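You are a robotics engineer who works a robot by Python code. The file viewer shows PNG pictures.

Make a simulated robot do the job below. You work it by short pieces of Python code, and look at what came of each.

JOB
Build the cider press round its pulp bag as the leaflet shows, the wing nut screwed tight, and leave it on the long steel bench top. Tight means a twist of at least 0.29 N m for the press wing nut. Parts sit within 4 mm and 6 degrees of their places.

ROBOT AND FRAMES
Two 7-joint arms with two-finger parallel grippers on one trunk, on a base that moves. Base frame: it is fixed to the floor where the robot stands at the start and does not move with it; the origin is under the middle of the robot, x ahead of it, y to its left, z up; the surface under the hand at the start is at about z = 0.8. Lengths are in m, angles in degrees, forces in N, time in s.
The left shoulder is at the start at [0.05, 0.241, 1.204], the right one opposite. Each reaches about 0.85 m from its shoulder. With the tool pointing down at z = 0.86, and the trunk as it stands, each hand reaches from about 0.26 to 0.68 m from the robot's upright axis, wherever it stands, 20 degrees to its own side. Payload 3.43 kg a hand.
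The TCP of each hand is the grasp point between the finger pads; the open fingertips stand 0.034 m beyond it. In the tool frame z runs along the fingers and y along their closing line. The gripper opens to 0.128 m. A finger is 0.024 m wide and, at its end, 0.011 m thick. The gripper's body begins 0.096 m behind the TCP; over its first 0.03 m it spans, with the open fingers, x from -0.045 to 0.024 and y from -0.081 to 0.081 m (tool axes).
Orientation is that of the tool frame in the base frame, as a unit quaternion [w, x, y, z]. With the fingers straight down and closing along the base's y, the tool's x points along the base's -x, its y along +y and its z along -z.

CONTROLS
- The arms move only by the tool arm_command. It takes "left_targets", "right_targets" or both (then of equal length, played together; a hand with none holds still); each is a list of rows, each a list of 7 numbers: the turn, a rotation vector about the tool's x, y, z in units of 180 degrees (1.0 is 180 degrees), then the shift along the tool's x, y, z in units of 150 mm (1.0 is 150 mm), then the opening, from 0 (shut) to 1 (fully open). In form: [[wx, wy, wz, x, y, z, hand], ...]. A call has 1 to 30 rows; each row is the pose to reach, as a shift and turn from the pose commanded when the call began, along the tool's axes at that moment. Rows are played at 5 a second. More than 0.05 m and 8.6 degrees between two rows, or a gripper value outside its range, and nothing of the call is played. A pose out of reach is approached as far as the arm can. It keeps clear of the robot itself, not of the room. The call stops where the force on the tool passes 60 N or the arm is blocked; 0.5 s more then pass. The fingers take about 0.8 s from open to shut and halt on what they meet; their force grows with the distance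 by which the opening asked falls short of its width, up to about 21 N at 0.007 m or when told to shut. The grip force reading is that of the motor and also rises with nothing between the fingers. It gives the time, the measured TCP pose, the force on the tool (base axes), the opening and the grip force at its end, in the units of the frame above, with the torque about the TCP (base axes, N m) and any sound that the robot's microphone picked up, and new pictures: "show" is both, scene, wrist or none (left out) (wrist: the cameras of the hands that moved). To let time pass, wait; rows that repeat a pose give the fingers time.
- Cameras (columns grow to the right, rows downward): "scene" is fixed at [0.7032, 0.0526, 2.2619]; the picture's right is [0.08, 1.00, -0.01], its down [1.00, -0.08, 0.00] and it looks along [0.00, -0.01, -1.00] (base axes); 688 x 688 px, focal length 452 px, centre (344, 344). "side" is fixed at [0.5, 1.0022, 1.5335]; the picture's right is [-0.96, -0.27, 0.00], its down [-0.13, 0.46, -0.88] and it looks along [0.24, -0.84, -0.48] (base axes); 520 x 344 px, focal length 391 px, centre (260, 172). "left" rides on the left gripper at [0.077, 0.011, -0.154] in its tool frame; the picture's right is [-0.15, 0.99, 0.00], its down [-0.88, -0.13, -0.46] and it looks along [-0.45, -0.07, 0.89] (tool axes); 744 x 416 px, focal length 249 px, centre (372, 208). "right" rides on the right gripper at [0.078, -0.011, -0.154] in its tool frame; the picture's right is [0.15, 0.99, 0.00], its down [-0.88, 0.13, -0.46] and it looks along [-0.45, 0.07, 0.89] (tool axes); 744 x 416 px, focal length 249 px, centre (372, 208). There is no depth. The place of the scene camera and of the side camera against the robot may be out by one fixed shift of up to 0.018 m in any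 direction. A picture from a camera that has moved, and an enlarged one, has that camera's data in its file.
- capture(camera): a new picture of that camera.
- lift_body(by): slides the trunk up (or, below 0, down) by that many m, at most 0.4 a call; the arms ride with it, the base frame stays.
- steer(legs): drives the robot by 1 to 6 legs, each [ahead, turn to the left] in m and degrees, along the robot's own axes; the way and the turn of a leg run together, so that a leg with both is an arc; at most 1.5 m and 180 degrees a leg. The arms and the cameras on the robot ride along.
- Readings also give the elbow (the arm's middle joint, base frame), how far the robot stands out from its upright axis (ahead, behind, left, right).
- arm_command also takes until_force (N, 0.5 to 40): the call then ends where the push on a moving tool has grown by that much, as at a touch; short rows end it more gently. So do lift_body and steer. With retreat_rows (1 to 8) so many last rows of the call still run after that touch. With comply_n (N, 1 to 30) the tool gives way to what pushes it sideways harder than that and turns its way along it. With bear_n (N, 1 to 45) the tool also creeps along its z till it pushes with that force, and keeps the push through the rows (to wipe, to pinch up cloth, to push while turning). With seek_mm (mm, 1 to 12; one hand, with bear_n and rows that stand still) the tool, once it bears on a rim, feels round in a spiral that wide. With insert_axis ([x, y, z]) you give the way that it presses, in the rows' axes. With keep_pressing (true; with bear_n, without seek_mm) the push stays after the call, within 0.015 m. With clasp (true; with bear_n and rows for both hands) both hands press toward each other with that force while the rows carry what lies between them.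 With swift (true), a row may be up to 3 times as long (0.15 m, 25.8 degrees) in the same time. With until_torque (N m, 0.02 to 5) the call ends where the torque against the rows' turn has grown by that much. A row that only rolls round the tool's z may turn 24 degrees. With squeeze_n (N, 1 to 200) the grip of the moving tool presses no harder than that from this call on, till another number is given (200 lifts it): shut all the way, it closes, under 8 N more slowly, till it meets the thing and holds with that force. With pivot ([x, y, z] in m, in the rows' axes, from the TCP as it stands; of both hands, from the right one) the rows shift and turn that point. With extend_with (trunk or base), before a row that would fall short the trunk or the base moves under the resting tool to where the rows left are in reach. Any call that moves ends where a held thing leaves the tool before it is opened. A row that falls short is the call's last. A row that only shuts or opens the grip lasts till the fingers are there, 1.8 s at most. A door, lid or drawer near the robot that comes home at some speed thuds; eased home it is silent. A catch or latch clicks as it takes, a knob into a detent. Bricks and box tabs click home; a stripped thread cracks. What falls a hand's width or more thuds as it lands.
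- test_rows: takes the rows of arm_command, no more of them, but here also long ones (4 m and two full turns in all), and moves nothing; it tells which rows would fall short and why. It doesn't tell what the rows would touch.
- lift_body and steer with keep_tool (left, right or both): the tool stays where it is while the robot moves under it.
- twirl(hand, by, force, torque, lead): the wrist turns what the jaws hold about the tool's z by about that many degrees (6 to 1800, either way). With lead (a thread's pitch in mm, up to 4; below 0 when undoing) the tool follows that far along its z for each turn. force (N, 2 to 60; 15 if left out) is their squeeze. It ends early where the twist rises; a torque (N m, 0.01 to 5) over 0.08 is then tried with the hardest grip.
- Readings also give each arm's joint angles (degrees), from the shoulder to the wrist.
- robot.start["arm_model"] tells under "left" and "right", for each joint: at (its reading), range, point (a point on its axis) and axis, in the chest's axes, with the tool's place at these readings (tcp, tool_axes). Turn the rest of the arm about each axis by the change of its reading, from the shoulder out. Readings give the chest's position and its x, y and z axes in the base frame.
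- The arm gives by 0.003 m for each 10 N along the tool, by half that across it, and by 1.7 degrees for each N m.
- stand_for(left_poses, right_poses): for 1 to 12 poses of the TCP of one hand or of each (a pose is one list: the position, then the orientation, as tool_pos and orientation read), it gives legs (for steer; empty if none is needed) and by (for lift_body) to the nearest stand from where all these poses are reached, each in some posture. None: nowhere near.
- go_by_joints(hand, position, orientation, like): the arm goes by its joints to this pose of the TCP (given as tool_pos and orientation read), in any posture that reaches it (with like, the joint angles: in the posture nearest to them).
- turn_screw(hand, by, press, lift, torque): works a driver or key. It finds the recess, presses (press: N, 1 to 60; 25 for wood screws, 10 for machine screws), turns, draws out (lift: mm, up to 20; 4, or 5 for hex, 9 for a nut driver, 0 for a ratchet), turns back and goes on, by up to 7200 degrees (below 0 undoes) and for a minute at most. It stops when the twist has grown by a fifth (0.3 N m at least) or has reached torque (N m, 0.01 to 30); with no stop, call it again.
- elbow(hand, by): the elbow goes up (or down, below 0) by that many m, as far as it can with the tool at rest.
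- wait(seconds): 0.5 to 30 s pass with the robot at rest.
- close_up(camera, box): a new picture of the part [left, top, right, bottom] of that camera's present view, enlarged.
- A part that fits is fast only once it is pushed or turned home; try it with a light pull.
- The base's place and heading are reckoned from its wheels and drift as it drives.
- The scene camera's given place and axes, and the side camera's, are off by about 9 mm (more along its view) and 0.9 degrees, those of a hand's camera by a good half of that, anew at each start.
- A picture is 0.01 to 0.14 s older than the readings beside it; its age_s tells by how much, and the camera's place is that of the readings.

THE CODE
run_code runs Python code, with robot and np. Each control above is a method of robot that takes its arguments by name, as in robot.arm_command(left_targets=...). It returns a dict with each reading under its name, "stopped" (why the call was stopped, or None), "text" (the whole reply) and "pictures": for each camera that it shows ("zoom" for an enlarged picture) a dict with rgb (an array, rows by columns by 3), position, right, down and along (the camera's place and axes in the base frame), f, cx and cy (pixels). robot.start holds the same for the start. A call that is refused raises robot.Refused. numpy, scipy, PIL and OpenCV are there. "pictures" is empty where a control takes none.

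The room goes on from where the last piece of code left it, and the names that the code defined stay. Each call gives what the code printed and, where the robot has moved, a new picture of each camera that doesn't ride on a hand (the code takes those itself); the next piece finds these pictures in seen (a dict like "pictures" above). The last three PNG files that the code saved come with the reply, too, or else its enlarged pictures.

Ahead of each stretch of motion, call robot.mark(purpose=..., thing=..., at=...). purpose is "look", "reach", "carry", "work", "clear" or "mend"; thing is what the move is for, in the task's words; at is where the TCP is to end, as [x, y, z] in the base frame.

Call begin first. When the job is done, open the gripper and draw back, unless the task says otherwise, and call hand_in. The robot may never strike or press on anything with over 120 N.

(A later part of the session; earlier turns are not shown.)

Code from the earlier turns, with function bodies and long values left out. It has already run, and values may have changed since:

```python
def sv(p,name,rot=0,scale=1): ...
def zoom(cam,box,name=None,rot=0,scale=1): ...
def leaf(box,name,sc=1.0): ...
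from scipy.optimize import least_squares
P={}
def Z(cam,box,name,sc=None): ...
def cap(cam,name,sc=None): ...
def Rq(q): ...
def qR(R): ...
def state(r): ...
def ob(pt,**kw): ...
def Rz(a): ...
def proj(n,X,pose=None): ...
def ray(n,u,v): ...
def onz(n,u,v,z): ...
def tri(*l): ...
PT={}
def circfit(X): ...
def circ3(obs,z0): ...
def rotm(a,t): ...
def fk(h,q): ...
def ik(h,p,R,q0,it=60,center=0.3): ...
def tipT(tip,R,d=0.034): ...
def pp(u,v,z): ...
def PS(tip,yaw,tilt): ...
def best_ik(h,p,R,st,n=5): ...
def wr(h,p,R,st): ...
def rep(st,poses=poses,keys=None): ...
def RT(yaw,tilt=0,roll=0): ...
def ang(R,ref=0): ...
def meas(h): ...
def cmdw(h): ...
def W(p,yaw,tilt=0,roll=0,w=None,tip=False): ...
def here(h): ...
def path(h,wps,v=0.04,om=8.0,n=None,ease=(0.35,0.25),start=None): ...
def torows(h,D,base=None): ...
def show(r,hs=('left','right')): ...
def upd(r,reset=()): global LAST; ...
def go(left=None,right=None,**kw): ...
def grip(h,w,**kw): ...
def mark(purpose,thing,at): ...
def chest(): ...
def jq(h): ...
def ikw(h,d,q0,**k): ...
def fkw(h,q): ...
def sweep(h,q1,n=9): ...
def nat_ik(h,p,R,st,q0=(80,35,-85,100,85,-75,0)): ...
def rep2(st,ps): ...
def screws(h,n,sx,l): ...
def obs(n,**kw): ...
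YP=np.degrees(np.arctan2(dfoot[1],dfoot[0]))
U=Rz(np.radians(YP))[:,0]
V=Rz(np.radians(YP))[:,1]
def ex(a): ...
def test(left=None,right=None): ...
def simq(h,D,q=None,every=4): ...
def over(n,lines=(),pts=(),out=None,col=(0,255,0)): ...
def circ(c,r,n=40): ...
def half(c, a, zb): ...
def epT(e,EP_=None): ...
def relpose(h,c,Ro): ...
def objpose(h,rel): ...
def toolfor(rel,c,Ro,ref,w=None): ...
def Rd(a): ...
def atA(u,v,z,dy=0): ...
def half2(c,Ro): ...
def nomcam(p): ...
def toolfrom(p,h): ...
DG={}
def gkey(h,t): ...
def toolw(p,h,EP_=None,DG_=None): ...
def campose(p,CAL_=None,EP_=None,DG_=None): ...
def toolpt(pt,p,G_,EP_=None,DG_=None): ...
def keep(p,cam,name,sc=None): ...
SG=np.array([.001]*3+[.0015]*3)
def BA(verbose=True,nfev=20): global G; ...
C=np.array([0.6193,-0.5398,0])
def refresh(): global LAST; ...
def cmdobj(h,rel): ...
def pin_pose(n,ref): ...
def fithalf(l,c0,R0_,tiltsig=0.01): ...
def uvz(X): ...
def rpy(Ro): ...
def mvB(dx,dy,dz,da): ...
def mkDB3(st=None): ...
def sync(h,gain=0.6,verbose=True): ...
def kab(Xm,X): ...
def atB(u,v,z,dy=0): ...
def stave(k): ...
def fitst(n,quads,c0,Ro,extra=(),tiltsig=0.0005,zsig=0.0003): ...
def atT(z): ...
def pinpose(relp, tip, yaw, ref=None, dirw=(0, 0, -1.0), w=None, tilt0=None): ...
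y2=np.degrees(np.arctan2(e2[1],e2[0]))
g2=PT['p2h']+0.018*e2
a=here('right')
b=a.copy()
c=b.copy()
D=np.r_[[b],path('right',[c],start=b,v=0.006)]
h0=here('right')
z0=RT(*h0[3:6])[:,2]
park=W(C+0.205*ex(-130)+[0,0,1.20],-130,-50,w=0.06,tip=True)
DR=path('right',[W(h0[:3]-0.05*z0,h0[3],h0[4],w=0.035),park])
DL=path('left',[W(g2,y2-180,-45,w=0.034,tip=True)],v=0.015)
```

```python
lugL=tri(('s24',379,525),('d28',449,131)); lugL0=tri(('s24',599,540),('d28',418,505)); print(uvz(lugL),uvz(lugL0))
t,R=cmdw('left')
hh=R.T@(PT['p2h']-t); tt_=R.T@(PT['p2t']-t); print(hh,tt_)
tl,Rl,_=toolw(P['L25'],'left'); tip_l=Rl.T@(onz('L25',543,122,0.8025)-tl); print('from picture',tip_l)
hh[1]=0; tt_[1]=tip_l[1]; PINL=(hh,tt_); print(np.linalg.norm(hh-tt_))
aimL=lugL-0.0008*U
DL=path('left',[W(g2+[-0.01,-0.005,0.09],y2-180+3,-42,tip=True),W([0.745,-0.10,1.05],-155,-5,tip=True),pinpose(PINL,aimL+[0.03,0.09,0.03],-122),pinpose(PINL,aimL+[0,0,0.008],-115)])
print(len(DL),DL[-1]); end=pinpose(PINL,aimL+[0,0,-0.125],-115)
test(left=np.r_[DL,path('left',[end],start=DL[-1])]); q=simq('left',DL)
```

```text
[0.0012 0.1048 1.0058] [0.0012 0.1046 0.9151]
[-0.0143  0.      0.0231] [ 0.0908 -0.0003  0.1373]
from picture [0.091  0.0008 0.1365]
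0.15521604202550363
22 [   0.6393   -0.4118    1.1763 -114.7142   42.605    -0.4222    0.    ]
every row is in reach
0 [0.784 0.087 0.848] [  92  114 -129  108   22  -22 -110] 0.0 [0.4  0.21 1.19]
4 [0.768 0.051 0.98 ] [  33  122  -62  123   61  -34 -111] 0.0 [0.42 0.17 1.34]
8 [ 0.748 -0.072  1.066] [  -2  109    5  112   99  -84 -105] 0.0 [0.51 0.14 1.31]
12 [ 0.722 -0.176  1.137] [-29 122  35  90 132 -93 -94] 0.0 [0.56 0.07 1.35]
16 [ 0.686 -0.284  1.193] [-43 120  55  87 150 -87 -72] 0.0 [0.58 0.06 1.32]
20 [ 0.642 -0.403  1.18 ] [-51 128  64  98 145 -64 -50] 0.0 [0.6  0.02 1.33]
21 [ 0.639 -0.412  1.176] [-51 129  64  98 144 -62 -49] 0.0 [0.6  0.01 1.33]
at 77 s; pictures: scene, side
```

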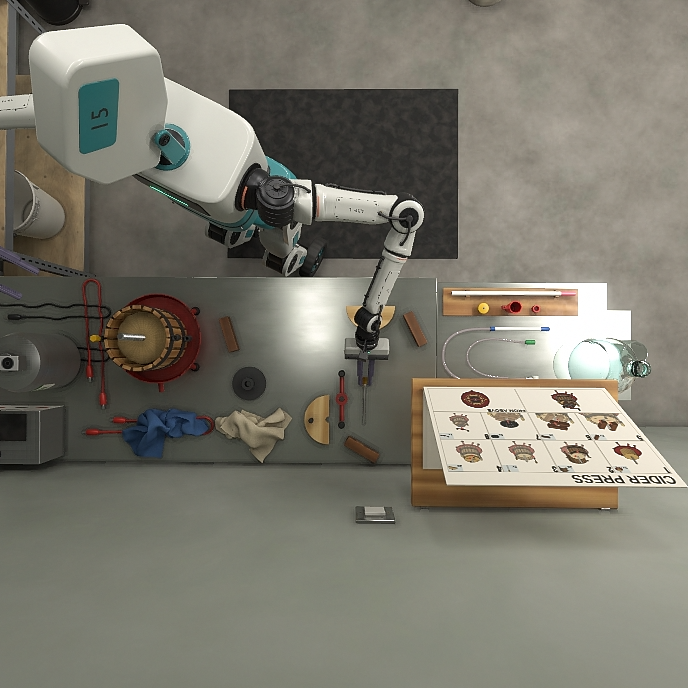

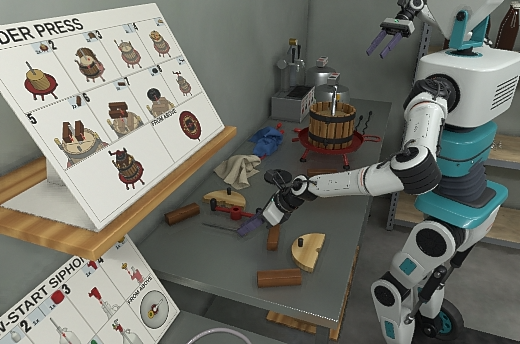

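```python
ext=path('left',[end,W([0.66,-0.3,1.12],-135,20),W([0.63,0.08,0.95],-184,0),W([0.621,0.118,0.856],-184.7,0),W([0.65,-0.1,1.05],-184.7,0),W(pp(0.07,0.1,1.09),-184.7,0),W(pp(0.055,0,1.08),-184.7,0),W(pp(0.055,0,1.03),-184.7,0)],start=DL[-1])
A_=np.r_[DL[1::2],ext[np.linspace(0,len(ext)-1,19).round().astype(int)]]
tt=robot.test_rows(left_targets=torows('left',A_))['text']; print(tt)
if 'every row' in tt:
    mark('carry','basket pin',DL[-1])
    r=go(left=DL); sync('left',0.5)
    Z('left',[300,0,480,260],'L26'); Z('side',[318,100,345,135],'d29'); Z('right',[330,70,400,130],'R26')
```

```text
every row is in reach
t 81.8 stopped None
  left tcp [ 0.6393 -0.4127  1.1755] ang [-114.6   42.8   -0.6] F [0.3, 0.3, 0.0] T [0.0, 0.01, 0.01] w 0.0176 gf 21.4 q [103.0, 53.7, -81.5, 98.4, 126.1, -73.0, -36.3]
   ["left joints allow a turn about the tool's z of: [140.0, -230.0]", 'stops so far: 1']
sync left [-1.1 -0.1 -0.4] [0.05 0.13 0.05]
at 82 s; pictures: scene, side, L26.png, d29.png, R26.png
```

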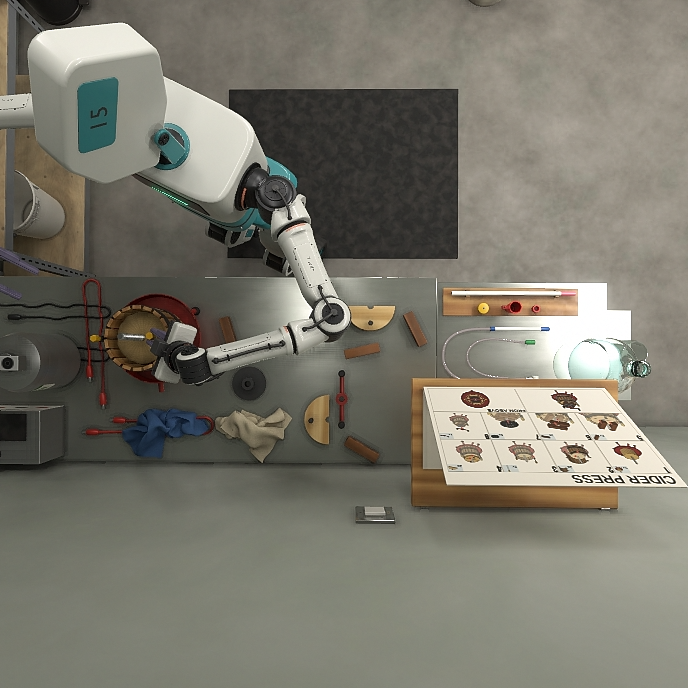

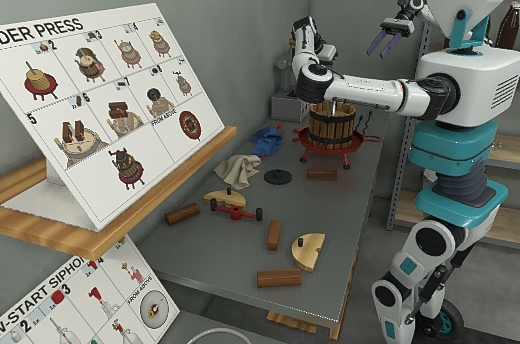

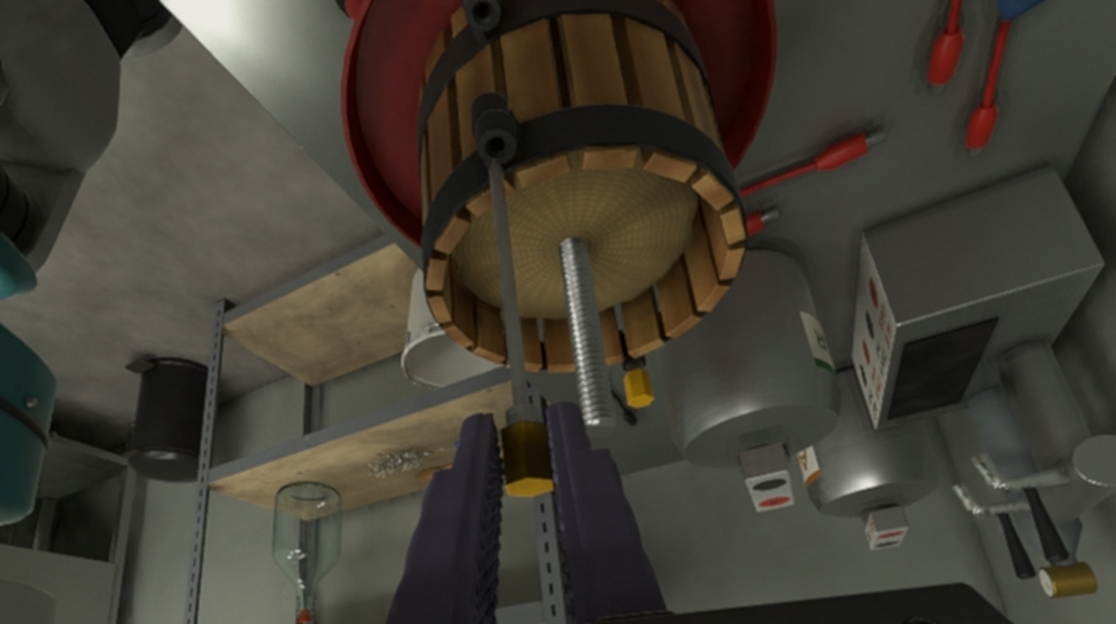

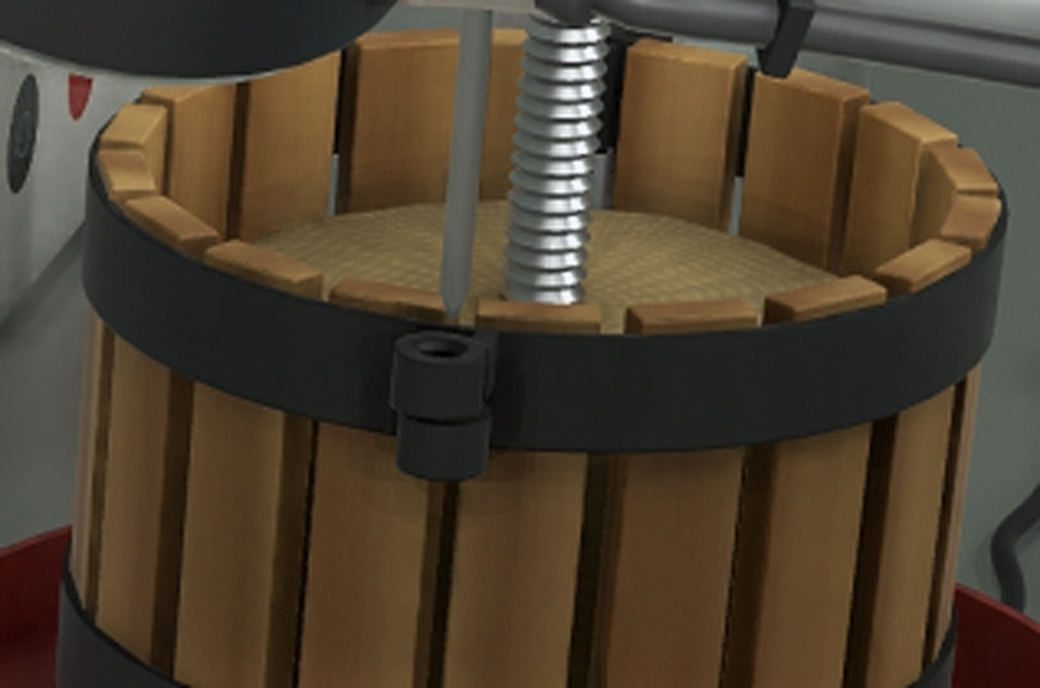

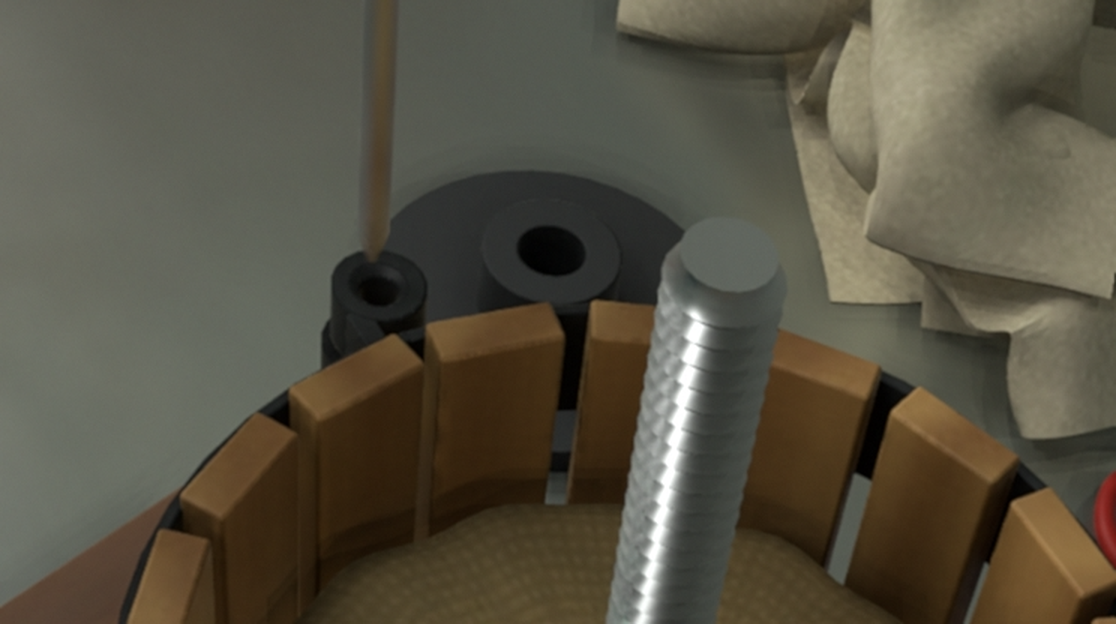

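```python
Z('left',[340,40,385,85],'L27'); Z('right',[310,10,430,115],'R27'); Z('scene',[125,315,175,360],'s25')
def reltri(ref,l):
    # l: (picture, pixel of the reference point, pixel of the wanted point)
    return tri(*[(n,)+tuple(np.array(b)+proj(n,ref)-np.array(a)) for n,a,b in l])
tip=reltri(lugL,[('d29',(440,348),(453,319)),('R26',(379,287),(372,264)),('L26',(496,146),(495,157))]); print(uvz(tip)-uvz(lugL))
tip=reltri(lugL,[('d29',(440,348),(453,319)),('R26',(379,287),(372,264))]); print(uvz(tip)-uvz(lugL))
print(proj('R26',lugL),proj('L26',lugL),proj('d29',lugL))
```

```text
[-0.0016 -0.0002  0.006 ]
[-0.0019 -0.0003  0.0062]
[387.7002 294.7678] [499.2804 146.1039] [439.4658 346.3579]
at 82 s; pictures: L27.png, R27.png, s25.png
```

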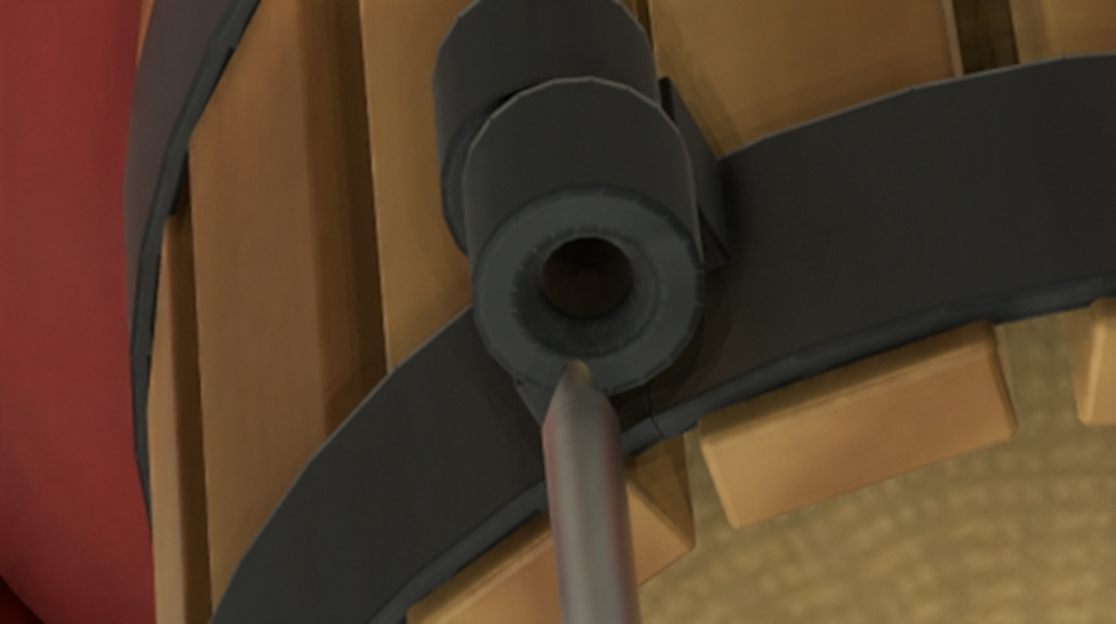

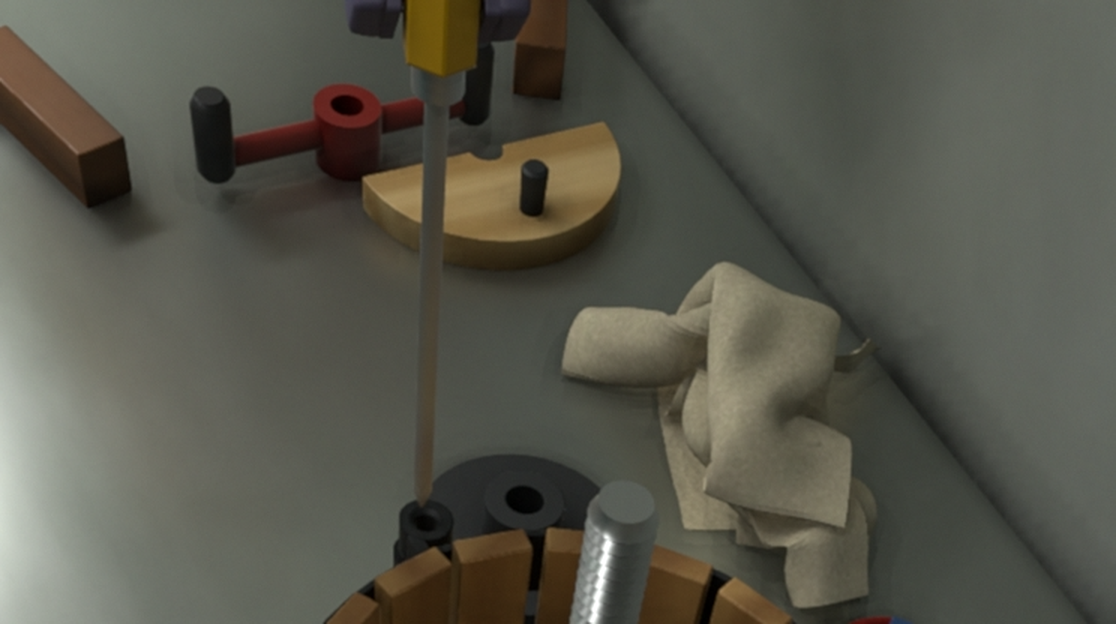

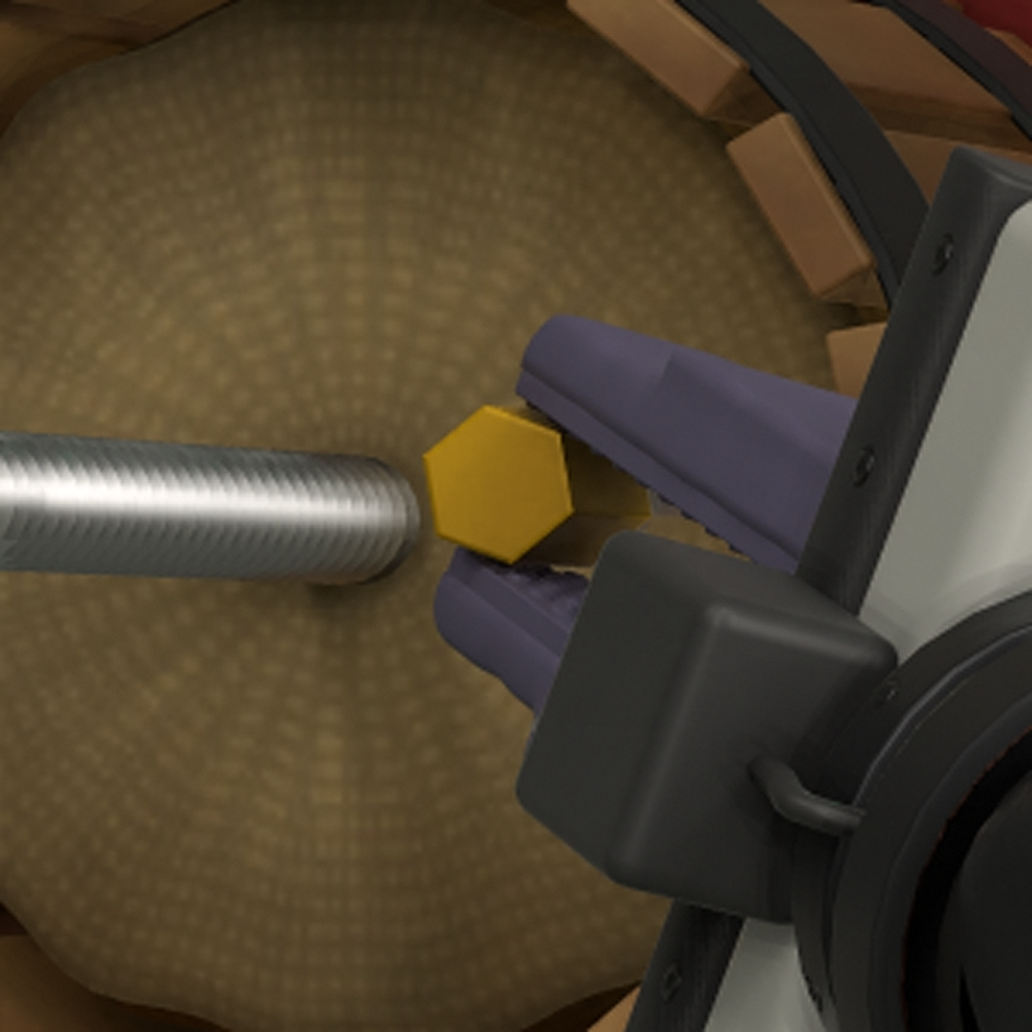

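```python
tip=reltri(lugL,[('d29',(440,348),(453,319)),('R26',(379,287),(372,264)),('L27',(588,291),(577,362))]); print(uvz(tip)-uvz(lugL))
head=onz('s25',499,484,tip[2]+0.1553); print('head-tip',uvz(head)-uvz(tip))
sh=proj('R27',lugL)-[426,522]; print('R27 predicted collar',proj('R27',tip+[0,0,0.125])-sh,'seen (438,95)')
```

```text
[-0.0018 -0.0003  0.0061]
head-tip [ 0.0005 -0.0004  0.1553]
R27 predicted collar [435.7934  98.8425] seen (438,95)
at 82 s; pictures: none, as the robot has not moved
```

```python
a=here('left'); b=a.copy(); b[:3]+=0.0008*U+0.0003*V+[0,0,-0.003]; c=b.copy(); c[2]=a[2]-0.135
D=np.r_[[b],path('left',[c],start=b,v=0.006)]
mark('work','basket pin',c)
r=go(left=D,until_force=6); refresh(); print('travel',a[2]-meas('left')[0][2])
Z('side',[318,100,350,155],'d30'); Z('left',[290,60,450,260],'L28')
```

```text
t 87.9 stopped None
  left tcp [ 0.6404 -0.4125  1.0442] ang [-114.6   42.8   -0.6] F [-1.5, 1.3, 3.5] T [0.01, 0.08, -0.03] w 0.0176 gf 20.9 q [89.5, 57.3, -88.1, 104.1, 119.0, -58.7, -44.6]
   ["left joints allow a turn about the tool's z of: [130.0, -240.0]", 'stops so far: 1']
travel 0.13211904239950978
at 88 s; pictures: scene, side, d30.png, L28.png
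```

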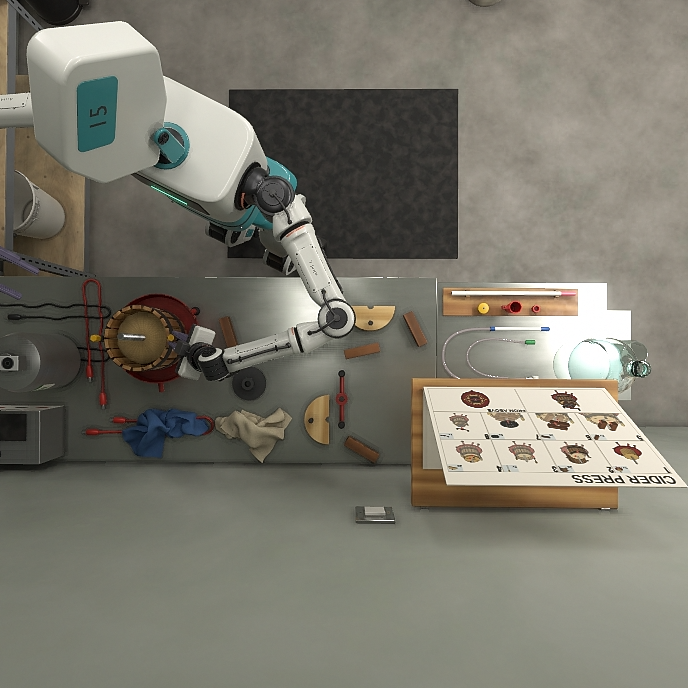

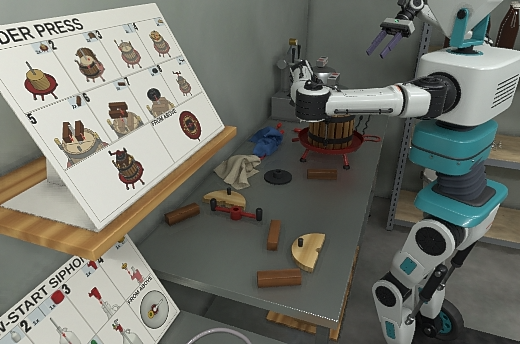

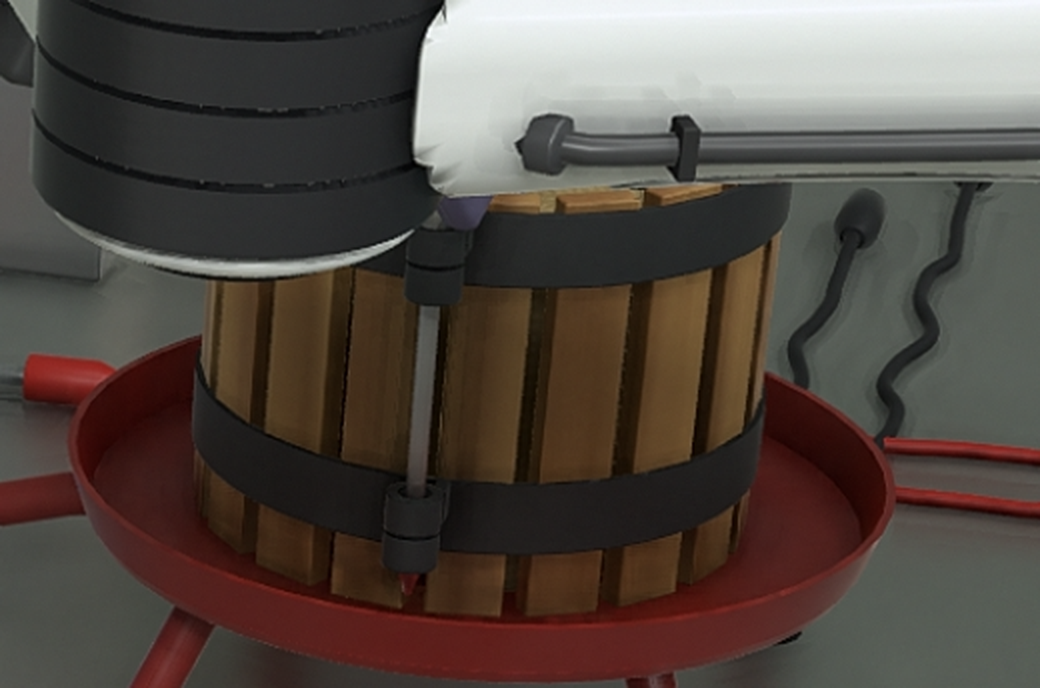

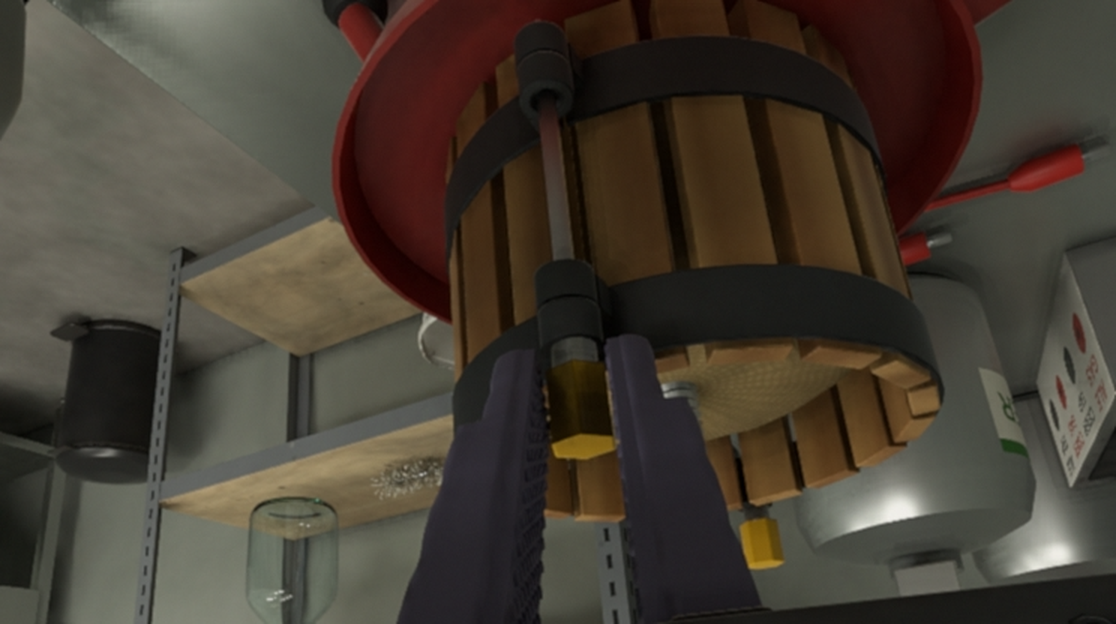

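```python
def lidpose(a,b,k):
    m=(PT[a]+PT[b])/2; d=PT[b]-PT[a]; n=np.array([d[1],-d[0],0]); n/=np.linalg.norm(n)
    if n@(PT[k]-m)<0: n=-n
    print('R',np.linalg.norm(d)/2,'knob',n@(PT[k]-m),np.cross(n,PT[k]-m)[2],PT[k][2]-m[2],m[2])
    return m-0.0006*n,np.degrees(np.arctan2(n[1],n[0]))
cL1,aL1=lidpose('lid1a','lid1b','knob1'); cL2,aL2=lidpose('lid2n','lid2f','knob2'); print(cL1,aL1,cL2,aL2)
def lidm(c,Ro):
    a=np.linspace(-np.pi/2,np.pi/2,25); top=np.r_[np.c_[0.0779*np.cos(a),0.0779*np.sin(a),0*a],np.c_[0.011*np.cos(a[::-1]),0.011*np.sin(a[::-1]),0*a],[[0,-0.0779,0]]]; top[:,0]=np.maximum(top[:,0],0.0006)
    return [top@Ro.T+c,circ([KN,0,0.0235],0.0058)@Ro.T+c]
KN=0.0545
h0=here('left'); z0=RT(*h0[3:6])[:,2]
mark('clear','basket pin',h0[:3]-0.05*z0)
r=grip('left',0.032); sync('left',0.7)
gL=PT['knob1'].copy(); gL[2]=cL1[2]+0.003; yL=aL1-180
mark('reach','lid half',gL+[0,0,0.034])
D=path('left',[W(h0[:3]-0.05*z0,h0[3],h0[4]),W([0.665,-0.20,1.04],-140,20,w=0.04),W(gL+[0.005,-0.03,0.10],yL+5,2,tip=True),W(gL+[0,0,0.04],yL,0,tip=True)])
tt=robot.test_rows(left_targets=torows('left',D))['text']; print(len(D),tt)
if 'every row' in tt:
    r=go(left=D); sync('left',0.6)
    Z('left',[250,110,500,290],'L29'); over('L29',lidm(cL1,Rd(aL1))); Z('scene',[90,280,205,395],'s26'); over('s26',half2(pp(0,0,0.870),Rd(YP+90))+half2(pp(0,0,0.870),Rd(YP-90)))
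```

```text
R 0.07782942617863266 knob 0.05445739251750795 0.00020174765487089834 0.023581360885162828 0.8163589198449464
R 0.07786248118331217 knob 0.055112288485008314 -0.0006397530027015905 0.023269205718799868 0.816458224130445
[0.5664 0.123  0.8164] -4.8471414012124905 [ 0.9176 -0.0374  0.8165] -94.84002046980139
t 89.0 stopped None
  left tcp [ 0.6417 -0.4123  1.0442] ang [-114.5   42.5   -0.6] F [-0.4, 0.0, 0.4] T [-0.02, 0.02, -0.01] w 0.0319 gf 0.2 q [89.6, 57.2, -88.0, 104.0, 118.9, -58.9, -44.4]
   ["left joints allow a turn about the tool's z of: [130.0, -240.0]", 'stops so far: 1']
sync left [ 2.7 -0.4  3. ] [ 0.01  0.22 -0.05]
18 every row is in reach
t 93.0 stopped None
  left tcp [0.6212 0.1185 0.8908] ang [-185.1   -0.3   -0. ] F [0.1, -0.5, 0.3] T [-0.03, -0.01, 0.01] w 0.0397 gf 0.0 q [91.8, 124.4, -106.8, 115.1, 82.4, -76.3, -161.9]
   ["left joints allow a turn about the tool's z of: [10.0, -350.0]", 'stops so far: 1']
sync left [-0.9  0.7 -3.3] [-0.08 -0.08 -0.16]
at 93 s; pictures: scene, side, L29.png, s26.png
```

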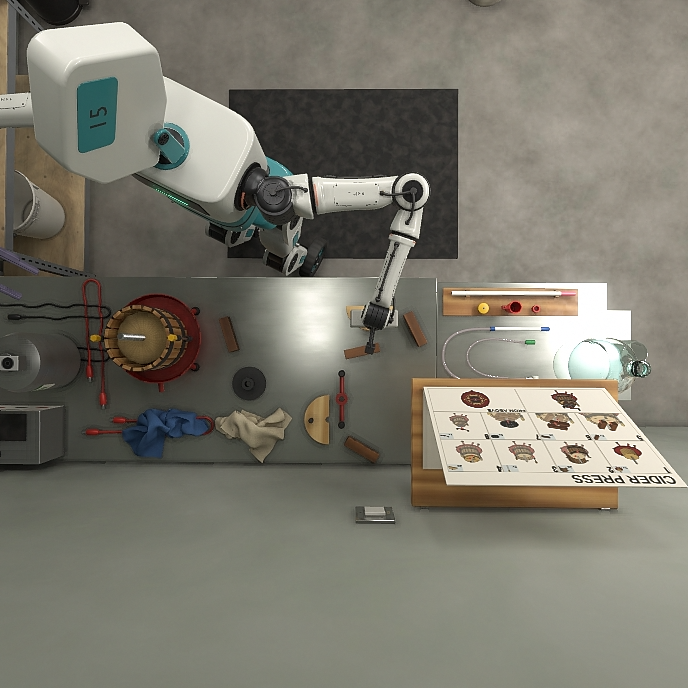

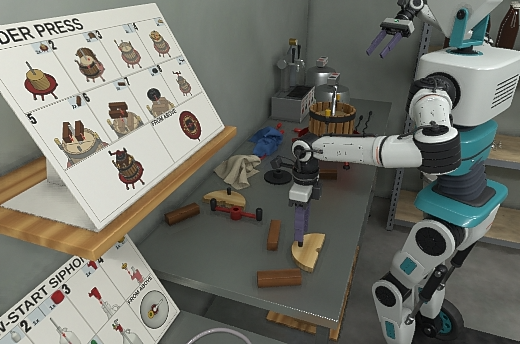

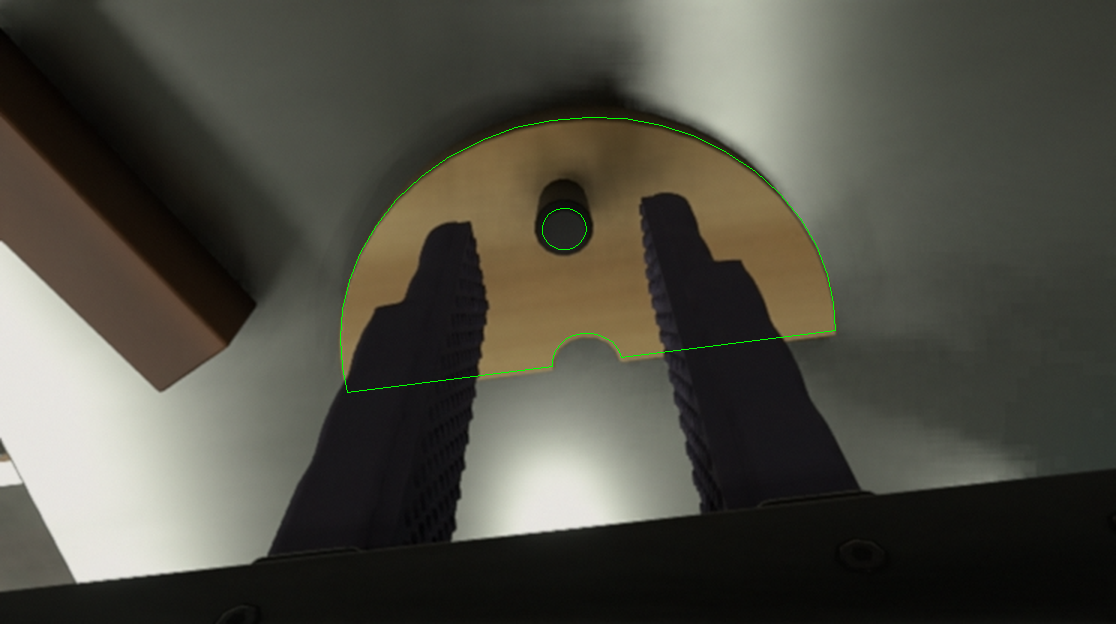

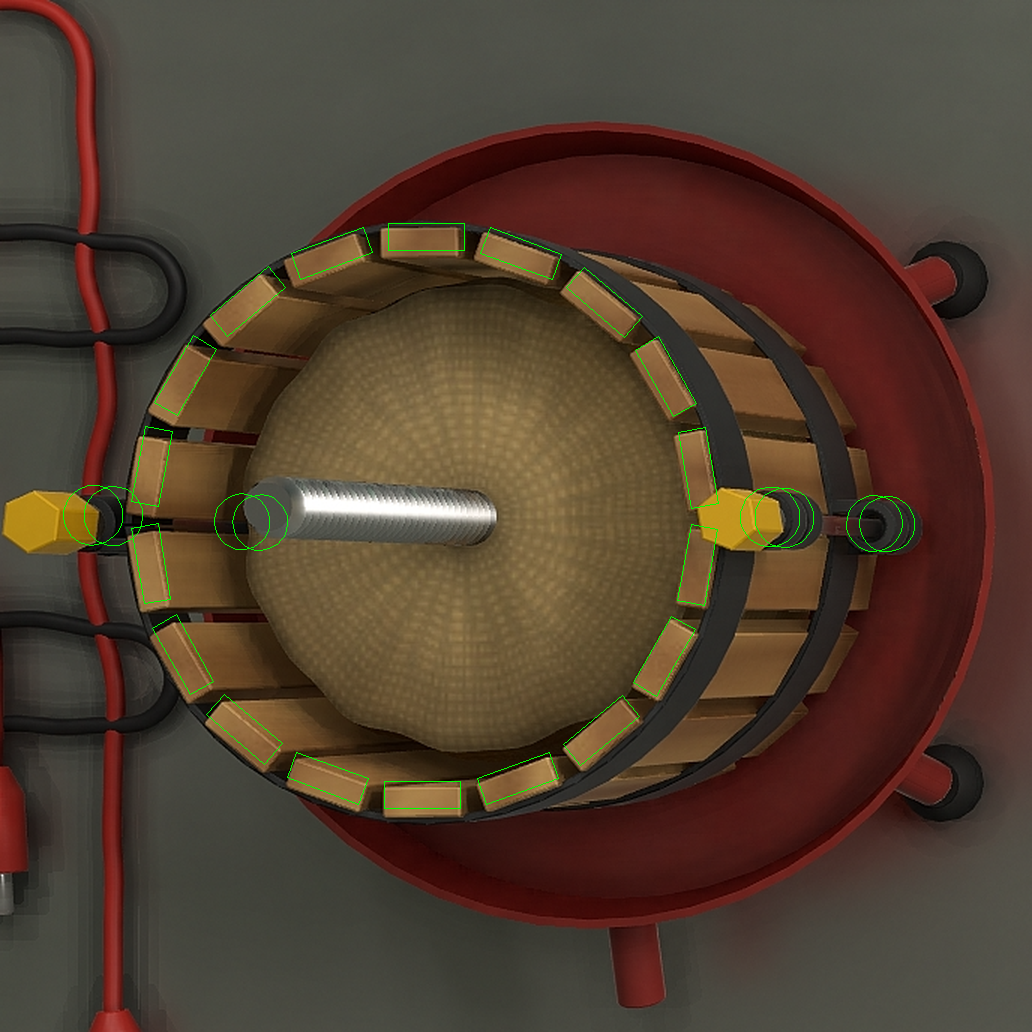

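```python
sync('left',1.0)
r=go(left=path('left',[W(gL+[0,0,0.0005],yL,0,w=0.032,tip=True)],v=0.025))
r=grip('left',0); sync('left',0.4)
Z('left',[250,110,500,290],'L30'); over('L30',lidm(cL1,Rd(aL1)))
t,R=cmdw('left'); relL=(R.T@(cL1-t),R.T@Rd(aL1))
def atL(u,v,z,a=0,ref=-185): return toolfor(relL,pp(u,v,z),Rd(YP+a),ref,w=0)
ZL=0.9785+0.016
D=path('left',[toolfor(relL,cL1+[0.005,-0.01,0.05],Rd(aL1),-185,w=0),atL(0.0,0.42,0.99),atL(0.035,0.21,1.065),atL(0.032,0.05,1.066),atL(0.015,0.002,1.058),atL(0.004,0,1.035)],v=0.04)
lp=lidm(np.zeros(3),np.eye(3))[0]
for d in D:
    R=RT(*d[3:6]); X=lp@(R@relL[1]).T+d[:3]+R@relL[0]; o=uvz(d[:3]+R@relL[0]); print(np.round([o[0],o[1],o[2]-0.016],3),end=' ')
print(len(D)); test(left=D)
```

```text
sync left [-0.3  0.3 -1.3] [-0.03 -0.03 -0.06]
t 94.1 stopped None
  left tcp [0.6222 0.1175 0.8558] ang [-184.7   -0.1   -0. ] F [-0.1, -0.2, 0.1] T [0.04, 0.02, 0.01] w 0.0316 gf 0.1 q [91.1, 121.9, -113.3, 112.8, 80.3, -69.5, -160.5]
   ["left joints allow a turn about the tool's z of: [10.0, -350.0]", 'stops so far: 1']
t 94.9 stopped None
  left tcp [0.6222 0.1176 0.8559] ang [-184.7   -0.1   -0. ] F [0.5, -0.6, -0.3] T [0.04, 0.0, 0.0] w 0.015 gf 20.6 q [91.1, 121.9, -113.3, 112.8, 80.3, -69.5, -160.5]
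   ["left joints allow a turn about the tool's z of: [10.0, -350.0]", 'stops so far: 1']
sync left [ 1.1 -1.9  1.8] [ 0.   -0.11  0.18]
[-0.106  0.655  0.814] [-0.103  0.65   0.84 ] [-0.093  0.633  0.873] [-0.078  0.605  0.896] [-0.062  0.575  0.913] [-0.046  0.542  0.927] [-0.031  0.509  0.94 ] [-0.017  0.475  0.953] [-0.005  0.441  0.966] [0.003 0.406 0.98 ] [0.01  0.372 0.997] [0.017 0.337 1.013] [0.023 0.302 1.028] [0.029 0.266 1.04 ] [0.033 0.228 1.048] [0.036 0.19  1.049] [0.037 0.151 1.05 ] [0.037 0.112 1.05 ] [0.034 0.074 1.05 ] [0.029 0.035 1.049] [0.018 0.005 1.044] [0.007 0.    1.028] [0.004 0.    1.019] 23
every row is in reach
at 95 s; pictures: scene, side, L30.png
```

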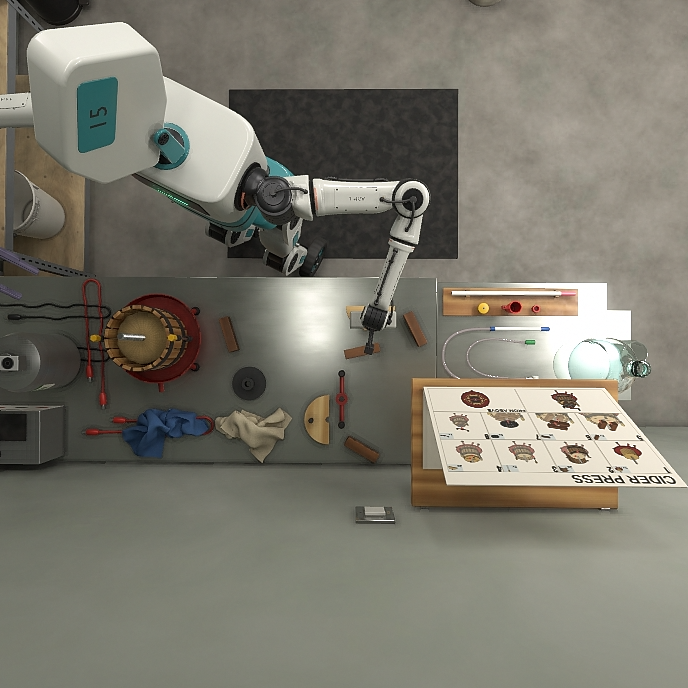

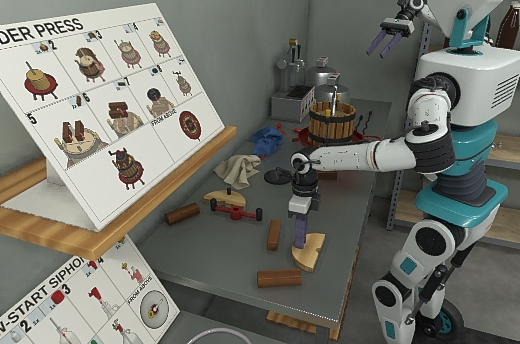

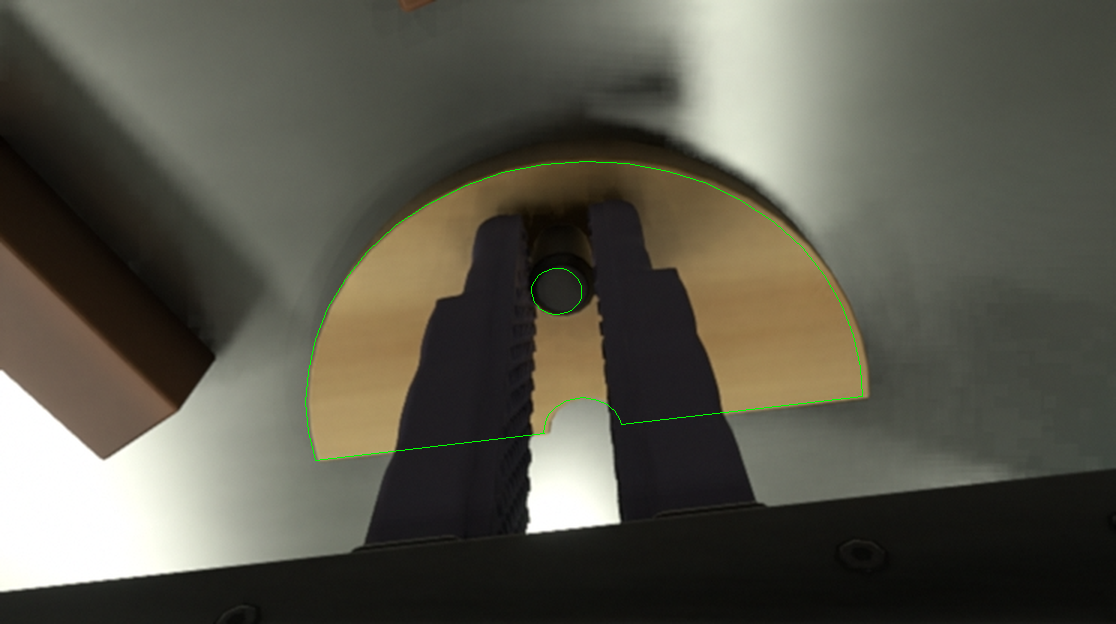

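```python
def fixpose(l,sig=SG*1.3):
    # l: (picture, world point, u, v); all pictures from one resting hand
    p=P[l[0][0]]; h=p['cam']; key=gkey(h,p['S'][h][0])
    for n,_,_,_ in l: pin_pose(n,l[0][0])
    def f(x):
        r=[(proj(n,PT[X] if isinstance(X,str) else X,campose(P[n],DG_={key:x}))-[u,v])/np.hypot(1.2,P[n]['f']*0.0003/0.45) for n,X,u,v in l]
        return np.r_[np.ravel(r),x/sig]
    s=least_squares(f,np.zeros(6),x_scale=0.001); DG[key]=s.x; print('fix',np.round(s.x[:3]*1000,1),np.round(np.degrees(s.x[3:]),2),'res',np.round(s.fun[:-6],1))
fixpose([('R27','nut',347,104),('R27','nutn',210,94),('R27','knob2',535,166),('R27','lid2n',364,177),('R27','lid2f',605,123),('R26','disc',551,250),('R26','spin',730,255),('R26',lugL,379,287)])
mark('carry','lid half',atL(0,0,ZL))
r=go(left=D); sync('left',0.5)
M=lidm(*cmdobj('left',relL))
Z('right',[315,80,435,195],'R28'); pin_pose('R28','R27'); over('R28',M); Z('scene',[95,295,185,385],'s27'); over('s27',M); Z('left',[250,110,500,310],'L31'); over('L31',M)
```

```text
fix [ 0.5 -1.3 -1.2] [-0.05 -0.06  0.01] res [ 0.2  0.2 -0.8  0.3  0.   1.1 -0.5 -0.1 -0.3 -1.3  1.2  0.  -0.5  0.8  0.8 -1. ]
t 100.0 stopped None
  left tcp [ 0.6803 -0.5455  1.0756] ang [-184.7   -0.2   -0. ] F [-0.6, 0.7, -0.7] T [-0.02, -0.01, 0.0] w 0.015 gf 21.3 q [100.2, 2.9, -87.9, 49.3, 95.8, -98.5, -106.3]
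   ["left joints allow a turn about the tool's z of: [60.0, -280.0]", 'stops so far: 1']
sync left [0.  0.2 2. ] [ 0.01 -0.06 -0.08]
at 100 s; pictures: scene, side, R28.png, s27.png, L31.png
```

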